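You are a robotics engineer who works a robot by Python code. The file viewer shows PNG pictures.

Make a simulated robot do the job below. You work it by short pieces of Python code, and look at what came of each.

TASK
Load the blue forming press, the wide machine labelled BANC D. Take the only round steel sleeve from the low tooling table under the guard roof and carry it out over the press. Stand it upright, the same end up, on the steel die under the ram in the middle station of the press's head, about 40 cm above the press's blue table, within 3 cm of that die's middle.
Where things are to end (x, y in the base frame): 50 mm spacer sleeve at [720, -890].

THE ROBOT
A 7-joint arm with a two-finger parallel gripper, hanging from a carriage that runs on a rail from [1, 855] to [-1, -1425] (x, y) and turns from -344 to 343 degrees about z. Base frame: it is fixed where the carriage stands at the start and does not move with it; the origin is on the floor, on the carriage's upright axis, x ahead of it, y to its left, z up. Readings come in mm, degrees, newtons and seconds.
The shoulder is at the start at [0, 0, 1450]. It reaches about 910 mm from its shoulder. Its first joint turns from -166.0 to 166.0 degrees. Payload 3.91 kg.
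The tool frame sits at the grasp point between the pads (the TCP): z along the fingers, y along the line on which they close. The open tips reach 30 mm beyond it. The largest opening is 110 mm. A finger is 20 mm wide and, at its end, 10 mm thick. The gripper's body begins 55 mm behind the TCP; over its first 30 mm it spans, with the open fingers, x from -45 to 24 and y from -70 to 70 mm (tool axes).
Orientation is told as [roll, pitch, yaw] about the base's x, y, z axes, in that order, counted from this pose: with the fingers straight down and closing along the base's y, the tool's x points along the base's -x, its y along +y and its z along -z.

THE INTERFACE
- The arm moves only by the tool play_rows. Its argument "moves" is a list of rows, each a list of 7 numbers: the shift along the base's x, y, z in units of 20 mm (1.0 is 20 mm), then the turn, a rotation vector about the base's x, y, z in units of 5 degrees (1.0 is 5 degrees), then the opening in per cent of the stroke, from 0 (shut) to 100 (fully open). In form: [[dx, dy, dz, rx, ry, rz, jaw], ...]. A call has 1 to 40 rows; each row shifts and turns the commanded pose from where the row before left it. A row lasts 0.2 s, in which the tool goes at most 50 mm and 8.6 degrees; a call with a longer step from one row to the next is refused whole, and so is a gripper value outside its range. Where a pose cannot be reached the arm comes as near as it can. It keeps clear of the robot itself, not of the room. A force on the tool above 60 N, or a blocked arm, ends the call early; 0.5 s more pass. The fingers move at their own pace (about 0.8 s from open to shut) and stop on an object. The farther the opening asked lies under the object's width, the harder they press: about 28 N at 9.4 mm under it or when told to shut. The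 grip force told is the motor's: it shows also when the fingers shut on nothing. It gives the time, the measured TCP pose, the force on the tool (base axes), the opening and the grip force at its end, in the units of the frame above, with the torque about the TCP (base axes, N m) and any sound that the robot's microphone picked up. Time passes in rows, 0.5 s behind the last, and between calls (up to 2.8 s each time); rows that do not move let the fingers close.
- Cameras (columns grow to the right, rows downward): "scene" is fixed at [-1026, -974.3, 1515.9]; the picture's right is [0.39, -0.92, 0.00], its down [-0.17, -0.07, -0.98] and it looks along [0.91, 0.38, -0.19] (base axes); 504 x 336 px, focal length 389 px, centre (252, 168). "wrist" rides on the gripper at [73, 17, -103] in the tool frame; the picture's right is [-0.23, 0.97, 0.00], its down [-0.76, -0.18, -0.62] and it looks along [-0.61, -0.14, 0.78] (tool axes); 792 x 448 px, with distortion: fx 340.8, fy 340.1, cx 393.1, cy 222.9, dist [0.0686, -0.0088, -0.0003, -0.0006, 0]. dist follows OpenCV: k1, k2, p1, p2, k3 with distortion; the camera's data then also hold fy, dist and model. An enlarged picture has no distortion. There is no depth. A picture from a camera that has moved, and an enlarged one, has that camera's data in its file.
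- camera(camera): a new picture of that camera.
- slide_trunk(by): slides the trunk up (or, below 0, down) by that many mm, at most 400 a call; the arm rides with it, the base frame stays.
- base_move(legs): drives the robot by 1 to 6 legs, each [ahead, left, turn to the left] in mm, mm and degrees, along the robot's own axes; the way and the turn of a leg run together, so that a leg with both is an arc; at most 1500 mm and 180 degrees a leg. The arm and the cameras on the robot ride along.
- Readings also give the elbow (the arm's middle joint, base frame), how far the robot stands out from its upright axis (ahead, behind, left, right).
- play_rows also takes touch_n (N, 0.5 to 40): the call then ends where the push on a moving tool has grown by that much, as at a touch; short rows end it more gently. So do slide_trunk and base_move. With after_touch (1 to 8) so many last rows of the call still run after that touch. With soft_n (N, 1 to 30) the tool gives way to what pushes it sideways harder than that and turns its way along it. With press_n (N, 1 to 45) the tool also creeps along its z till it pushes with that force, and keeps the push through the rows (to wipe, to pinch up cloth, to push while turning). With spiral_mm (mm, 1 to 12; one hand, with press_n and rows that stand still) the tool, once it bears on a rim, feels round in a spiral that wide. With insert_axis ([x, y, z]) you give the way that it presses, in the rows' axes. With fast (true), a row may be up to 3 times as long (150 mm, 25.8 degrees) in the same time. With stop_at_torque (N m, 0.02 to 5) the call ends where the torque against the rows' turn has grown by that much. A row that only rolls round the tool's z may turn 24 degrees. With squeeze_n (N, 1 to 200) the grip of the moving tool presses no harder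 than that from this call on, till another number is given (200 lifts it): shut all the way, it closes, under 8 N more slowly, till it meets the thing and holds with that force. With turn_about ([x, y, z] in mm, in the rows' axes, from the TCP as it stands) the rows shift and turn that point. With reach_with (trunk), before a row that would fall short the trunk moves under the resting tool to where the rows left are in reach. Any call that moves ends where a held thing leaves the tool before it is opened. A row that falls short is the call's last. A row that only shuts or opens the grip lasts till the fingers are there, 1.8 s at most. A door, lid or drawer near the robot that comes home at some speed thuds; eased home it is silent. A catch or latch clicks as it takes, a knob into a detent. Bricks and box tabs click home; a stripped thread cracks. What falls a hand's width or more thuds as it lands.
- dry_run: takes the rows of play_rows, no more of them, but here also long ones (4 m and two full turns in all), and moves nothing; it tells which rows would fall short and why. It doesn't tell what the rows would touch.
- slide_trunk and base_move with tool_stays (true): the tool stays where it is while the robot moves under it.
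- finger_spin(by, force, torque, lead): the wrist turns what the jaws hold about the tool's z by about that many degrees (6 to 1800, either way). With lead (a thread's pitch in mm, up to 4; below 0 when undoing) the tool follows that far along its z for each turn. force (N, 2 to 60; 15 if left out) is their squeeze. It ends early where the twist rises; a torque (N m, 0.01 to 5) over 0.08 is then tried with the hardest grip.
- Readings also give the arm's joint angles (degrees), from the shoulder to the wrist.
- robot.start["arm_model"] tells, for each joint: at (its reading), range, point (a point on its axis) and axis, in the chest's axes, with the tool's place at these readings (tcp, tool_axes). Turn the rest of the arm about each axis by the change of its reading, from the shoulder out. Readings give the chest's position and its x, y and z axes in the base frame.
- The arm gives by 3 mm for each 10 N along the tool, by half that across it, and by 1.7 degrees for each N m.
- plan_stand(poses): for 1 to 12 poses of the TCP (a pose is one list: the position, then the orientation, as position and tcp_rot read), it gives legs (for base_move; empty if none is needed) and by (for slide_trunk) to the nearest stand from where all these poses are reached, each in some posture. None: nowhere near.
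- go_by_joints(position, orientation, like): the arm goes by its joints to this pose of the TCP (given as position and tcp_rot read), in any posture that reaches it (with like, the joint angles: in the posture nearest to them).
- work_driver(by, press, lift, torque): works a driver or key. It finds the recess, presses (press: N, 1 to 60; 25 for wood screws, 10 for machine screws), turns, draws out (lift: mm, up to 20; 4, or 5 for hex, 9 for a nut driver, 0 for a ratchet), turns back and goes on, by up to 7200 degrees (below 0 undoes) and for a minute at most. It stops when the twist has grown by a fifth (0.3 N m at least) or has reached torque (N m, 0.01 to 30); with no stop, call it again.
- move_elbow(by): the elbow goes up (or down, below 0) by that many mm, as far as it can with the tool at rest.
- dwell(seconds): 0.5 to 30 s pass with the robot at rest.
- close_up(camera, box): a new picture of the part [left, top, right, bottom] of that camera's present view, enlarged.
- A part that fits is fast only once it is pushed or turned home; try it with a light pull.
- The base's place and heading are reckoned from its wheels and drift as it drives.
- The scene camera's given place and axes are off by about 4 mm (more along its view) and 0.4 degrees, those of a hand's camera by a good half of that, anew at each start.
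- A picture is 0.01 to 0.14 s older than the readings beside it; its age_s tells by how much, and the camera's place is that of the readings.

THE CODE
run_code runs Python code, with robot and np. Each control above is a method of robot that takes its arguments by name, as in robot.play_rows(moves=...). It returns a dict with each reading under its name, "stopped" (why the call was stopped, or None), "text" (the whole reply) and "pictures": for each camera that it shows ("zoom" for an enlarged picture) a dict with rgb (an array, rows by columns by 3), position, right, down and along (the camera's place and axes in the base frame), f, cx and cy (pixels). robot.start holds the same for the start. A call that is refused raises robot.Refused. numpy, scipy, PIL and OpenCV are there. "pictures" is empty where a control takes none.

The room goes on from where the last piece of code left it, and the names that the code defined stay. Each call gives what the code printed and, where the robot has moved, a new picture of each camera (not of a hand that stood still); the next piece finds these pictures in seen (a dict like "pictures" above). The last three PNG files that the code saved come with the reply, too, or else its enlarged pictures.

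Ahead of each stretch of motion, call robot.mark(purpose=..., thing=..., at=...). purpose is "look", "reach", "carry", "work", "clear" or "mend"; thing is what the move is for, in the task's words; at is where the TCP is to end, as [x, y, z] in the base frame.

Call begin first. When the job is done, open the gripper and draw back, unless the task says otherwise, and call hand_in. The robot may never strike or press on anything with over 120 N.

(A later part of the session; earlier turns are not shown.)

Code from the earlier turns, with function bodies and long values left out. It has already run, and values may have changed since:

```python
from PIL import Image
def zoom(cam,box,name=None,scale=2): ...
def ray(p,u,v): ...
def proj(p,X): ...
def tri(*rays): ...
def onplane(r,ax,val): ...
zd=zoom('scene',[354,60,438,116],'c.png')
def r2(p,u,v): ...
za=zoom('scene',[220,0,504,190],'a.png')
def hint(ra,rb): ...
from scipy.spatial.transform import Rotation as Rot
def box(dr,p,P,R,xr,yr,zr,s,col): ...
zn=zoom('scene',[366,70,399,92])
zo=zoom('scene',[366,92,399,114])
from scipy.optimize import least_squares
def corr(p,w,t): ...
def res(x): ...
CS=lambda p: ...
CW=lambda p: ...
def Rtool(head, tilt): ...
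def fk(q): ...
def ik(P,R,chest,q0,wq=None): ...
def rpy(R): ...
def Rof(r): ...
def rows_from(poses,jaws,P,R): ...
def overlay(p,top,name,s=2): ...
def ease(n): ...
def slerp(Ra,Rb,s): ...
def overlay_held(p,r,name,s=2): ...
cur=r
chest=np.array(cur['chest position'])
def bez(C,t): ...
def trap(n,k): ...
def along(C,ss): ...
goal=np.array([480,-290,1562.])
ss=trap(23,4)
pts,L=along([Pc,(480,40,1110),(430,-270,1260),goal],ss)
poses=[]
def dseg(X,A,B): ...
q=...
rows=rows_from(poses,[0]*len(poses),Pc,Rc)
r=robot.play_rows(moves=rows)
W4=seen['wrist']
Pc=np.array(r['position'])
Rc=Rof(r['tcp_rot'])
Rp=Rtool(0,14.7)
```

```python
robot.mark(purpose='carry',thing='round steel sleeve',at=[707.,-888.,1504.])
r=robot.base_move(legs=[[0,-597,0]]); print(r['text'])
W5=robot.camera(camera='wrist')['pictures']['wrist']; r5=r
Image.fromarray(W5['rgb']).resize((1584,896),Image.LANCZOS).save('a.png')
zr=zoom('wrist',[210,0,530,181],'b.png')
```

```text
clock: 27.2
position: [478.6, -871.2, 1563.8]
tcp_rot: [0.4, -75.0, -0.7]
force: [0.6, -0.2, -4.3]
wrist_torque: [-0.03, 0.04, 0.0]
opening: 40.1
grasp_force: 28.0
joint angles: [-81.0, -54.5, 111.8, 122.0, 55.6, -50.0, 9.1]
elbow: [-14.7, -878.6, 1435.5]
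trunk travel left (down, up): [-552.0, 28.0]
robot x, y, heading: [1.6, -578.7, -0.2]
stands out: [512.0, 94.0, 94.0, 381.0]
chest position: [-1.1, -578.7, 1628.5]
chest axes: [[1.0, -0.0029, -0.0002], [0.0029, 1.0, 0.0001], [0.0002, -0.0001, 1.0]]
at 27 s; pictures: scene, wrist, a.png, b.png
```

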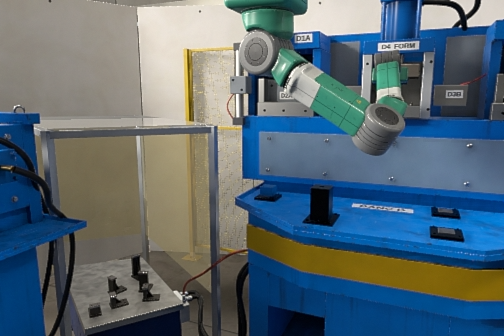

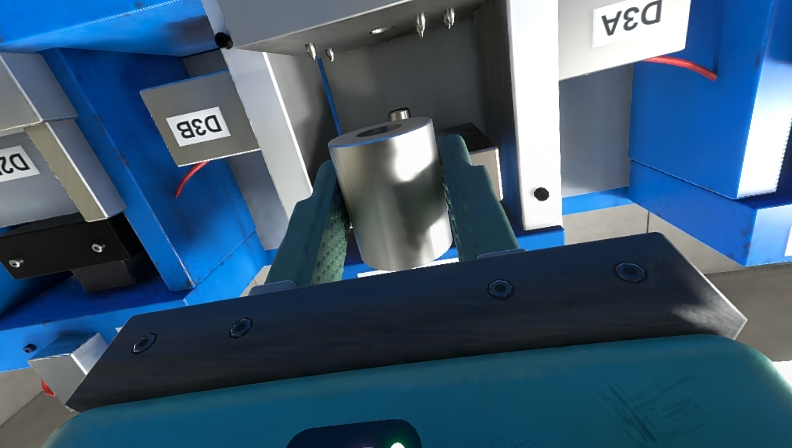

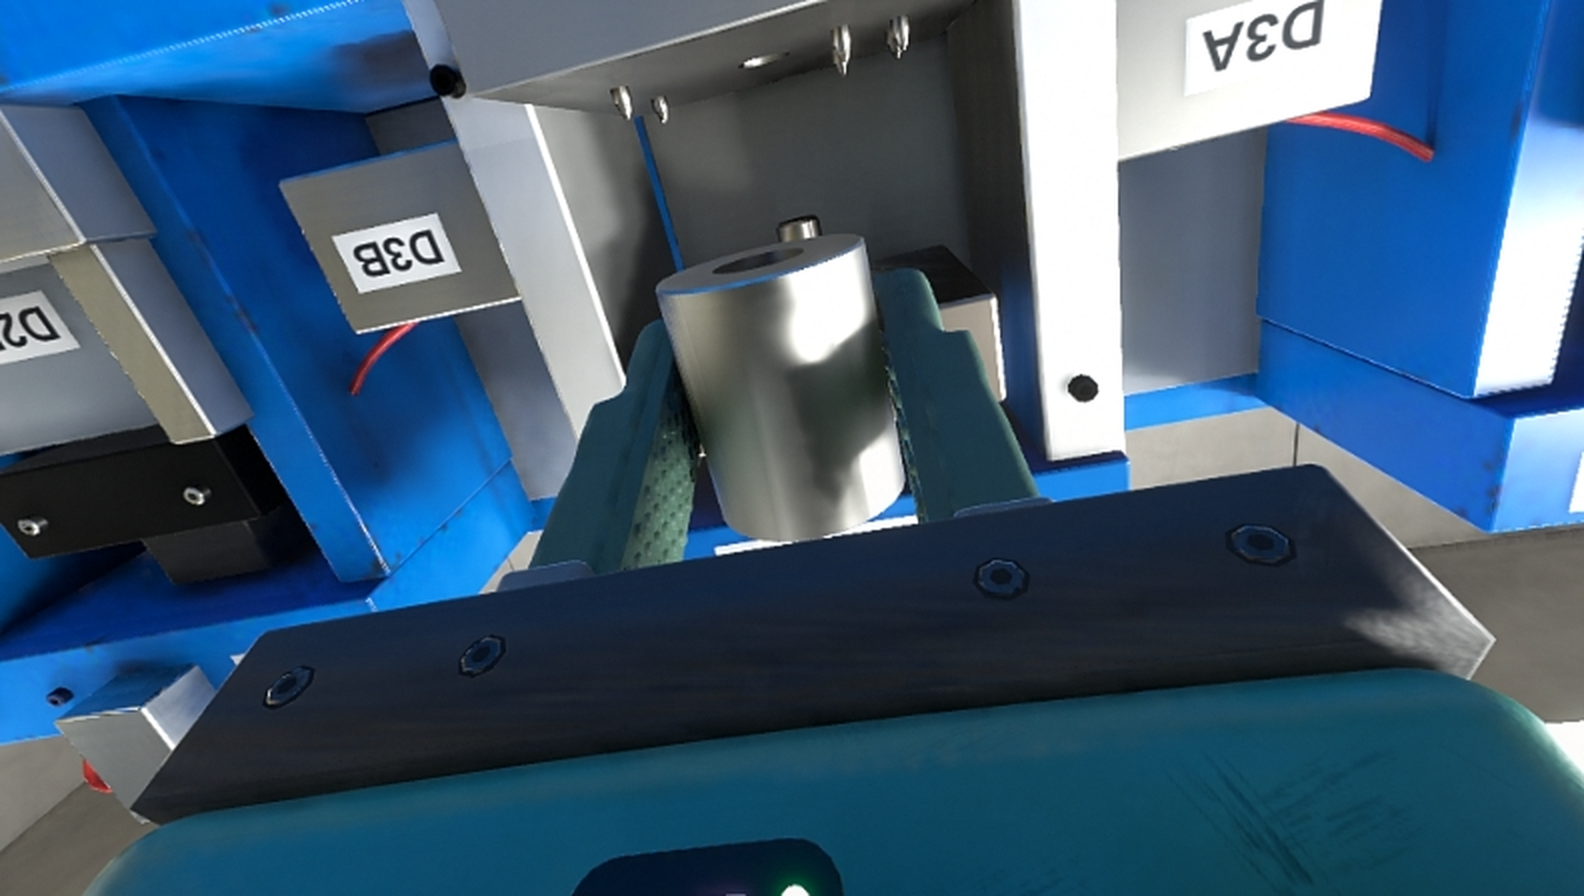

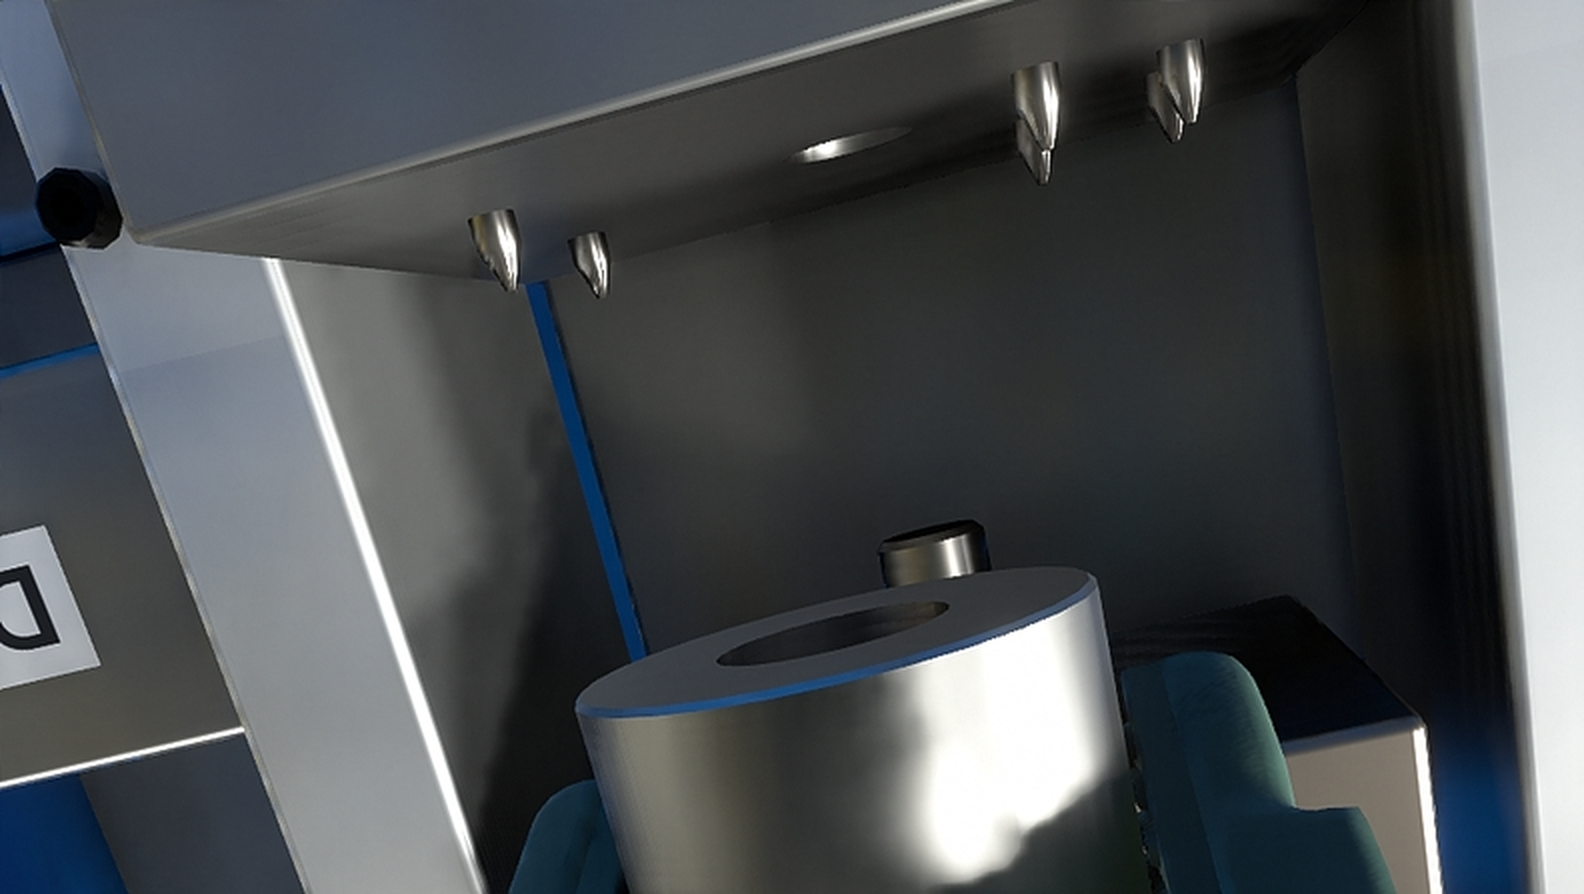

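```python
F={'hole':((zd,515,543),(zr,851,145)),'punch':((zd,518,335),(zr,931,535)),'die FR':((zd,797,552),(zr,133,240)),
'pinRf':((zd,691,507),(zr,513,291)),'pinRr':((zd,696,506),(zr,601,297)),'pinMf':((zo,630,314),(zr,1045,150)),'pinMr':((zo,670,311),(zr,1044,184)),'pinLf':((zo,445,312),(zr,1189,122)),'pinLr':((zo,468,311),(zr,1175,141)),
'ramFL':((zn,302,230),(zr,1424,720)),'ramBL':((zn,424,282),(zr,1290,596)),'screwLT':((zd,162,46),(W5,1083,388)),'screwRB':((zd,887,592),(zr,72,207)),
'D3A':((za,445,334),(W5,1262,35)),'D3B':((za,832,333),(W5,397,253))}
def rr(k,x):
    s_,w_=F[k]; o,d=r2(CS(s_[0]),*s_[1:]); return (o+np.array([0,x[0],x[1]]),Rot.from_euler('x',x[2],degrees=True).apply(d)),r2(w_[0],*w_[1:])
def res(x):
    out=[x[2]/0.3]
    for k in F:
        (o1,d1),(o2,d2)=rr(k,x); n=np.cross(d1,d2); out.append((o2-o1)@n/np.linalg.norm(n)/0.5)
    X={k:tri(*rr(k,x))[0] for k in F}
    out+=[(X['screwLT'][0]-X['screwRB'][0])/3,(X['D3A'][0]-X['D3B'][0])/4]
    return out
x=least_squares(res,np.zeros(3)).x; print(x)
X={}
for k in F: X[k],e=tri(*rr(k,x)); print(k,X[k],e)
zdie=X['die FR'][2]
for n,uv in dict(hole=(851,145),FR=(135,242),front=(985,2),BR=(525,284),BL=(1297,77),pinMf=(1035,68),pinRf=(491,214),pinLf=(1180,45)).items(): print(n,onplane(r2(zr,*uv),2,zdie))
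for xx in (715,725,735): print(xx,onplane(r2(zr,851,145),0,xx),onplane(r2(zr,931,535),0,xx),onplane(rr('hole',x)[0],0,xx),onplane(rr('punch',x)[0],0,xx))
```

```text
[ 4.5  3.1 -0.3]
hole [ 753.2 -880.6 1478.5] [0.8, 0.8]
punch [ 723.2 -878.7 1551.3] [0.6, 0.6]
die FR [ 622.8 -972.7 1480.1] [0.0, 0.0]
pinRf [ 688.7 -939.  1493.1] [0.0, 0.0]
pinRr [ 760.6 -939.4 1492.5] [0.2, 0.2]
pinMf [ 686.7 -844.  1492.6] [0.3, 0.3]
pinMr [ 776.3 -842.8 1491.6] [0.3, 0.3]
pinLf [ 713.8 -817.6 1492.1] [0.1, 0.1]
pinLr [ 754.1 -816.9 1491.7] [0.2, 0.2]
ramFL [ 650.8 -799.6 1591.3] [0.2, 0.2]
ramBL [ 785.5 -802.6 1589.3] [0.3, 0.3]
screwLT [ 670.  -761.8 1647.5] [0.3, 0.3]
screwRB [  667.4 -1000.9  1466.5] [0.1, 0.1]
D3A [ 732.8 -664.  1524.2] [0.4, 0.4]
D3B [  731.8 -1092.8  1524.8] [0.1, 0.1]
hole [ 731.8 -878.7 1480.1]
FR [ 624.5 -973.3 1480.1]
front [ 619.4 -850.6 1480.1]
BR [ 841.6 -975.2 1480.1]
BL [ 827.4 -780.2 1480.1]
pinMf [ 693.4 -843.4 1480.1]
pinRf [ 693.8 -940.4 1480.1]
pinLf [ 713.6 -817.4 1480.1]
715 [ 715.  -877.5 1481.8] [ 715.  -877.8 1551.1] [ 715.  -882.9 1480.1] [ 715.  -879.4 1550.6]
725 [ 725.  -878.2 1480.8] [ 725.  -878.5 1552. ] [ 725.  -882.4 1479.8] [ 725.  -878.9 1550.8]
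735 [ 735.  -878.9 1479.7] [ 735.  -879.2 1552.9] [ 735.  -882.  1479.6] [ 735.  -878.4 1551. ]
at 27 s; pictures: none, as the robot has not moved
```

```python
Pc=np.array(r5['position']);Rc=Rof(r5['tcp_rot'])
over=np.array([709,-878.5,1517.5])
ss=trap(12,4)
pts,L=along([Pc,(535,-878.5,1517.5),(580,-878.5,1517.5),(620,-878.5,1517.5),over],ss)
poses=[(p,slerp(Rc,Rp,min(1,2*s))) for p,s in zip(pts,ss)]
print(np.array(pts))
rows=rows_from(poses,[0]*len(poses),Pc,Rc)
d=robot.dry_run(moves=rows)['text']; print(d)
assert 'every row' in d
robot.mark(purpose='carry',thing='round steel sleeve',at=[709.,-878.5,1507.5])
r=robot.play_rows(moves=rows); print(r['text'])
if r['stopped'] is None and np.linalg.norm(np.array(r['position'])-over)<4 and np.linalg.norm(np.array(r['force'])-[0,0,-4.2])<3.5:
    r=robot.play_rows(moves=[[0,0,-dz/20,0,0,0,0] for dz in [2,3,2,1,1,1,1,1,1,1,1,1]],touch_n=3); print(r['text'])
zq=zoom('scene',[354,60,438,116],'a.png')
```

```text
[[ 482.5 -871.7 1560.7]
 [ 492.2 -872.8 1553.4]
 [ 508.5 -874.5 1543. ]
 [ 532.5 -876.3 1531.7]
 [ 560.  -877.5 1523.7]
 [ 588.4 -878.2 1519.6]
 [ 617.1 -878.4 1518. ]
 [ 645.8 -878.5 1517.6]
 [ 672.4 -878.5 1517.5]
 [ 691.8 -878.5 1517.5]
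 [ 704.  -878.5 1517.5]
 [ 709.  -878.5 1517.5]]
every row is in reach
clock: 29.9
position: [708.3, -879.2, 1516.1]
tcp_rot: [-0.2, -75.4, 0.5]
force: [-0.4, 0.1, -3.3]
wrist_torque: [0.01, 0.0, -0.01]
opening: 40.1
grasp_force: 27.6
joint angles: [-118.2, -61.3, 121.2, 76.6, 53.2, -34.0, -0.6]
elbow: [175.5, -847.8, 1477.0]
joints allow a turn about the tool's z of: [180.0, -180.0]
trunk travel left (down, up): [-552.0, 28.0]
robot x, y, heading: [1.6, -579.1, -0.2]
stands out: [742.0, 96.0, 97.0, 365.0]
chest position: [-1.2, -579.1, 1628.3]
chest axes: [[1.0, -0.003, -0.0002], [0.003, 1.0, 0.0001], [0.0002, -0.0001, 1.0]]
clock: 32.2
position: [708.6, -878.8, 1508.3]
tcp_rot: [-0.2, -75.4, 0.4]
force: [0.6, 0.2, -4.1]
wrist_torque: [0.0, 0.02, 0.02]
opening: 40.1
grasp_force: 28.2
joint angles: [-118.1, -60.8, 120.7, 76.3, 53.2, -33.1, -0.9]
elbow: [176.4, -847.0, 1472.3]
joints allow a turn about the tool's z of: [190.0, -180.0]
trunk travel left (down, up): [-551.0, 29.0]
robot x, y, heading: [1.6, -579.1, -0.2]
stands out: [743.0, 96.0, 97.0, 364.0]
chest position: [-1.2, -579.1, 1628.2]
chest axes: [[1.0, -0.003, -0.0002], [0.003, 1.0, 0.0001], [0.0002, -0.0001, 1.0]]
stopped in row 9: the force on the tool changed by as much as was asked; the commanded pose now lies on the row's line, as far along as the tool got
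at 32 s; pictures: scene, wrist, a.png
```

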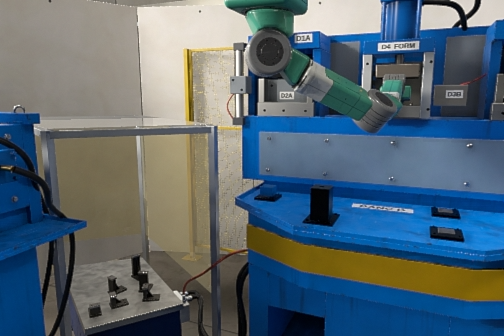

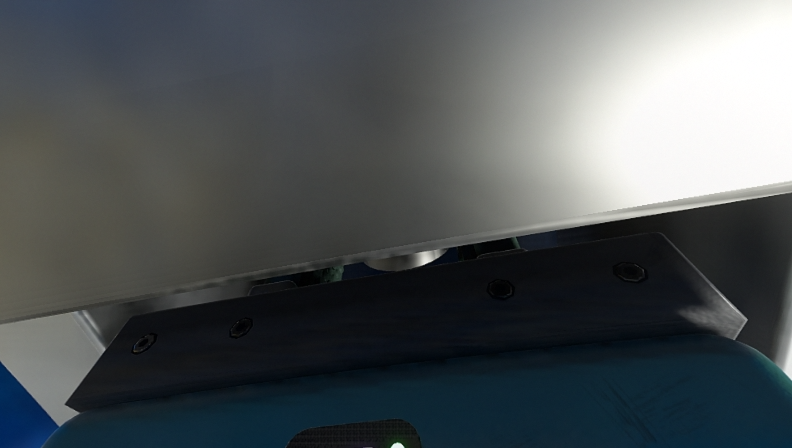

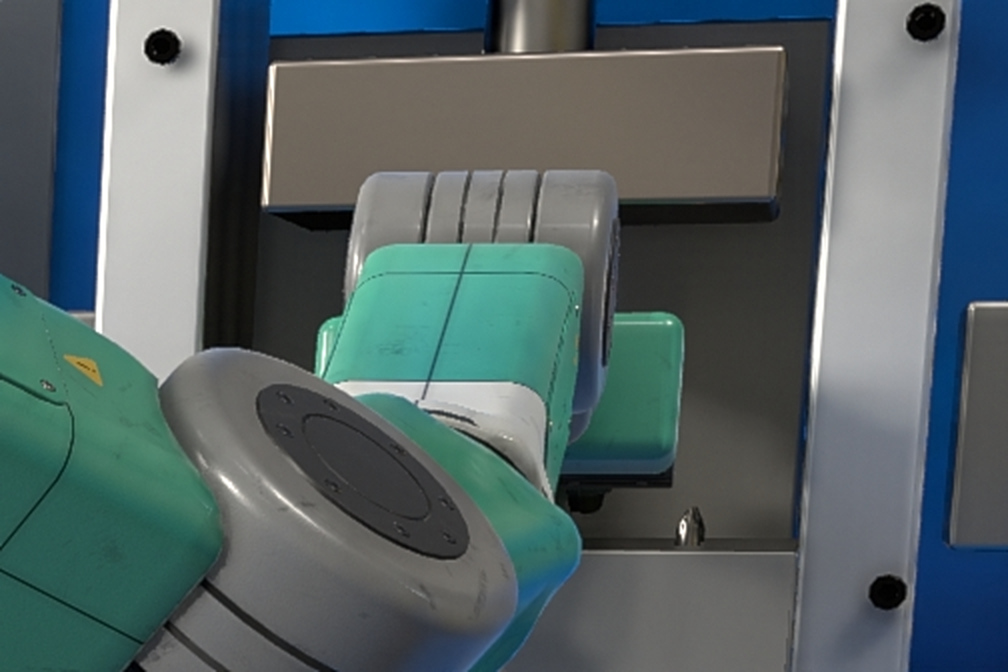

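```python
robot.mark(purpose='carry',thing='round steel sleeve',at=[708.6,-878.8,1507.])
r=robot.play_rows(moves=[[0,0,-1.4/20,0,0,0,0],[0]*7,[0]*7]); print(r['text'])
fz=r.get('mean force',r['force'])[2]
if fz>-2.2:
    Pc=np.array(r['position']);Rc=Rof(r['tcp_rot']); Prel=Pc.copy()
    end=Pc+[-200,0,58]
    robot.mark(purpose='clear',thing='round steel sleeve',at=[float(v) for v in end])
    poses=[(Pc,Rc)]+[(Pc+(end-Pc)*s,Rc) for s in trap(10,4)]
    r=robot.play_rows(moves=rows_from(poses,[62]*len(poses),Pc,Rc)); print(r['text'])
    zt2=zoom('wrist',[230,0,550,181]); overlay(zt2,np.array([724,-878.5,1530.5]),'a.png')
    zq=zoom('scene',[354,60,438,116],'b.png')
```

```text
clock: 32.8
position: [708.6, -878.8, 1508.2]
tcp_rot: [-0.1, -75.5, 0.3]
force: [0.0, -0.2, 2.5]
mean force: [-0.55, -0.02, 1.36]
wrist_torque: [0.09, 0.09, 0.01]
opening: 40.1
grasp_force: 28.4
joint angles: [-118.0, -60.7, 120.6, 76.4, 53.2, -33.1, -0.9]
elbow: [176.4, -847.0, 1472.3]
joints allow a turn about the tool's z of: [190.0, -180.0]
trunk travel left (down, up): [-551.0, 29.0]
robot x, y, heading: [1.6, -579.1, -0.2]
stands out: [743.0, 96.0, 97.0, 364.0]
chest position: [-0.9, -579.2, 1628.4]
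chest axes: [[1.0, -0.003, 0.0002], [0.003, 1.0, -0.0001], [-0.0002, 0.0001, 1.0]]
clock: 36.6
position: [510.0, -879.1, 1562.6]
tcp_rot: [0.0, -75.3, 0.3]
force: [0.4, -0.3, -0.3]
wrist_torque: [0.02, 0.0, 0.02]
opening: 68.0
grasp_force: 0.0
joint angles: [-89.1, -50.8, 118.7, 116.4, 54.7, -52.7, 3.9]
elbow: [27.4, -867.4, 1416.3]
joints allow a turn about the tool's z of: [180.0, -190.0]
trunk travel left (down, up): [-551.0, 29.0]
robot x, y, heading: [1.6, -579.1, -0.2]
stands out: [543.0, 94.0, 94.0, 378.0]
chest position: [-2.1, -580.0, 1629.4]
chest axes: [[1.0, -0.003, 0.0], [0.003, 1.0, 0.0], [0.0, 0.0, 1.0]]
at 37 s; pictures: scene, wrist, a.png, b.png
```

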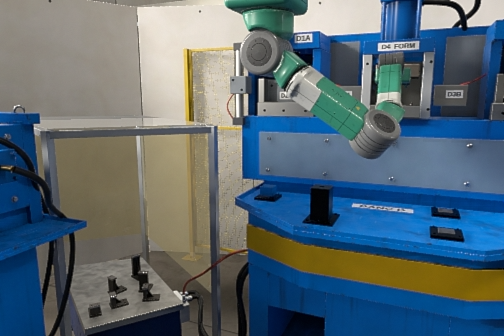

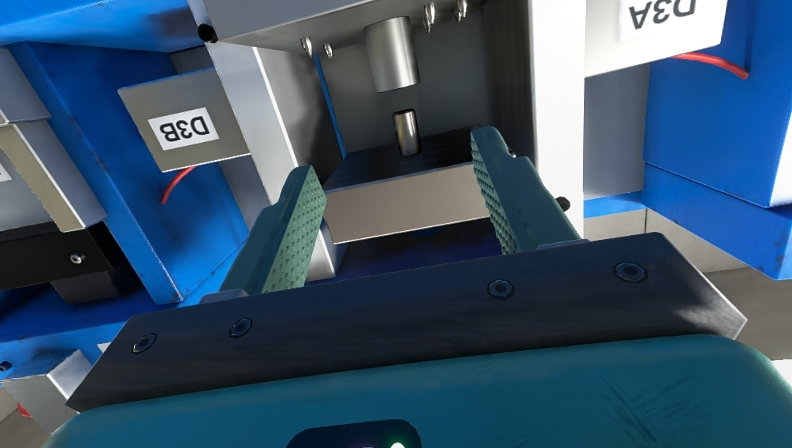

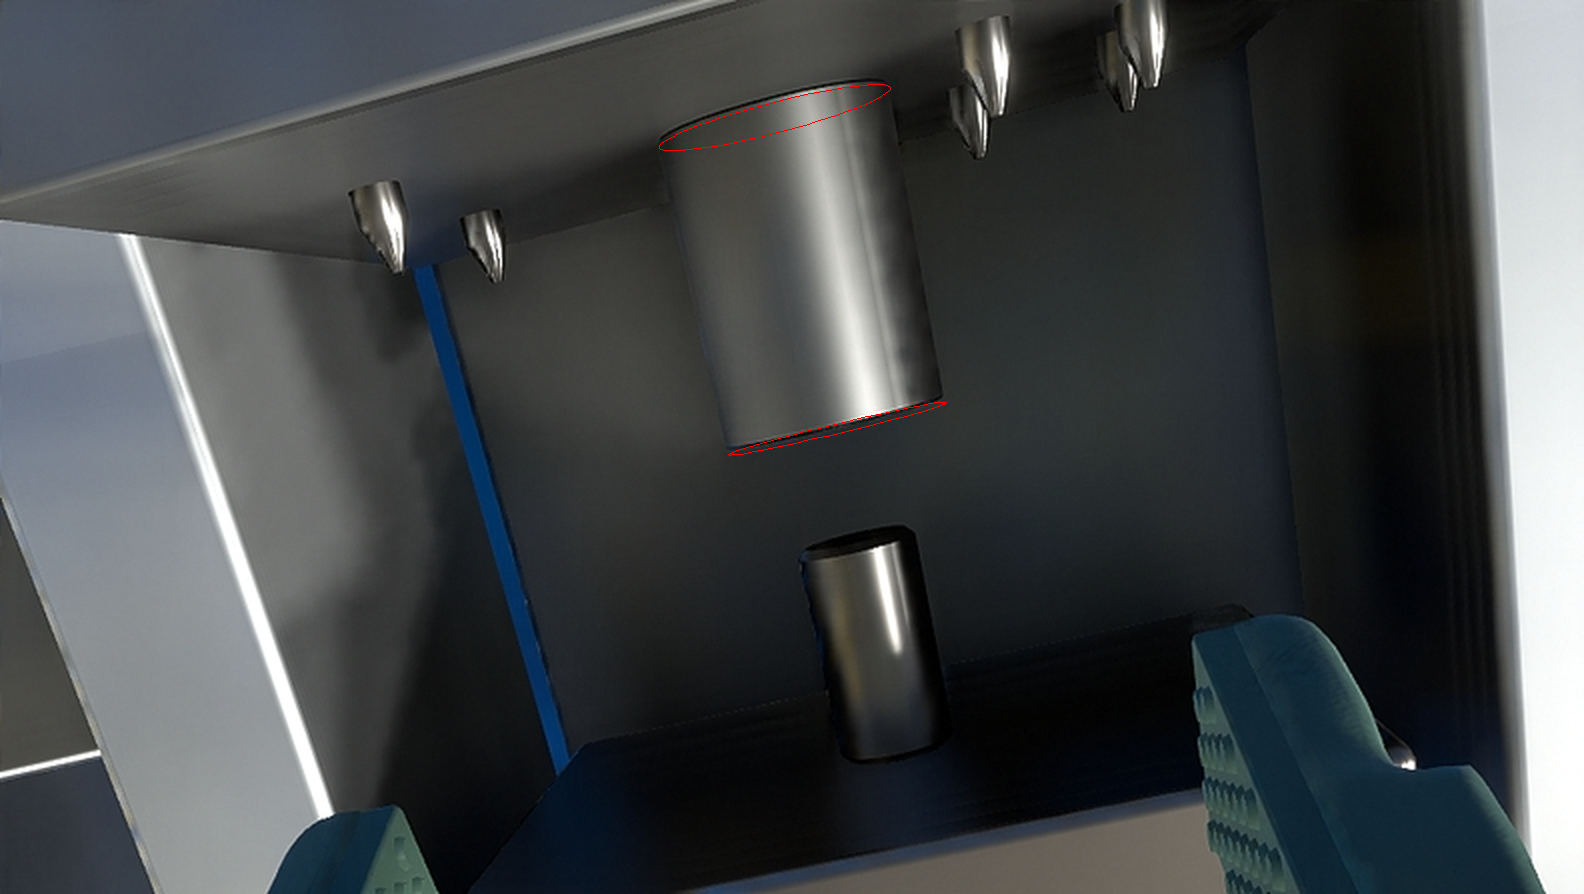

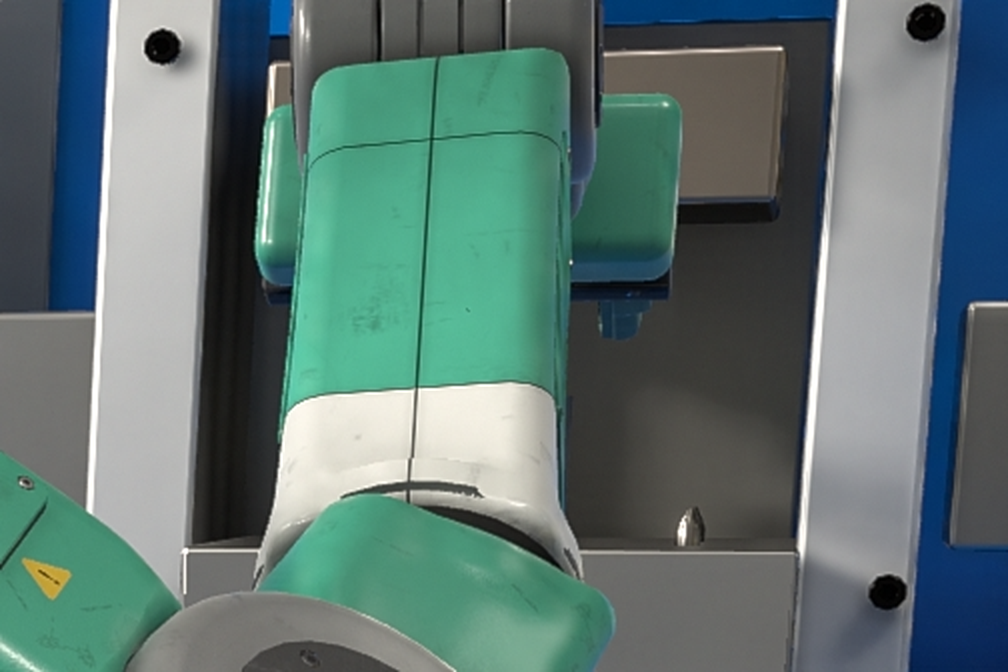

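Request:
hand_in()

```text
Handed in.
```

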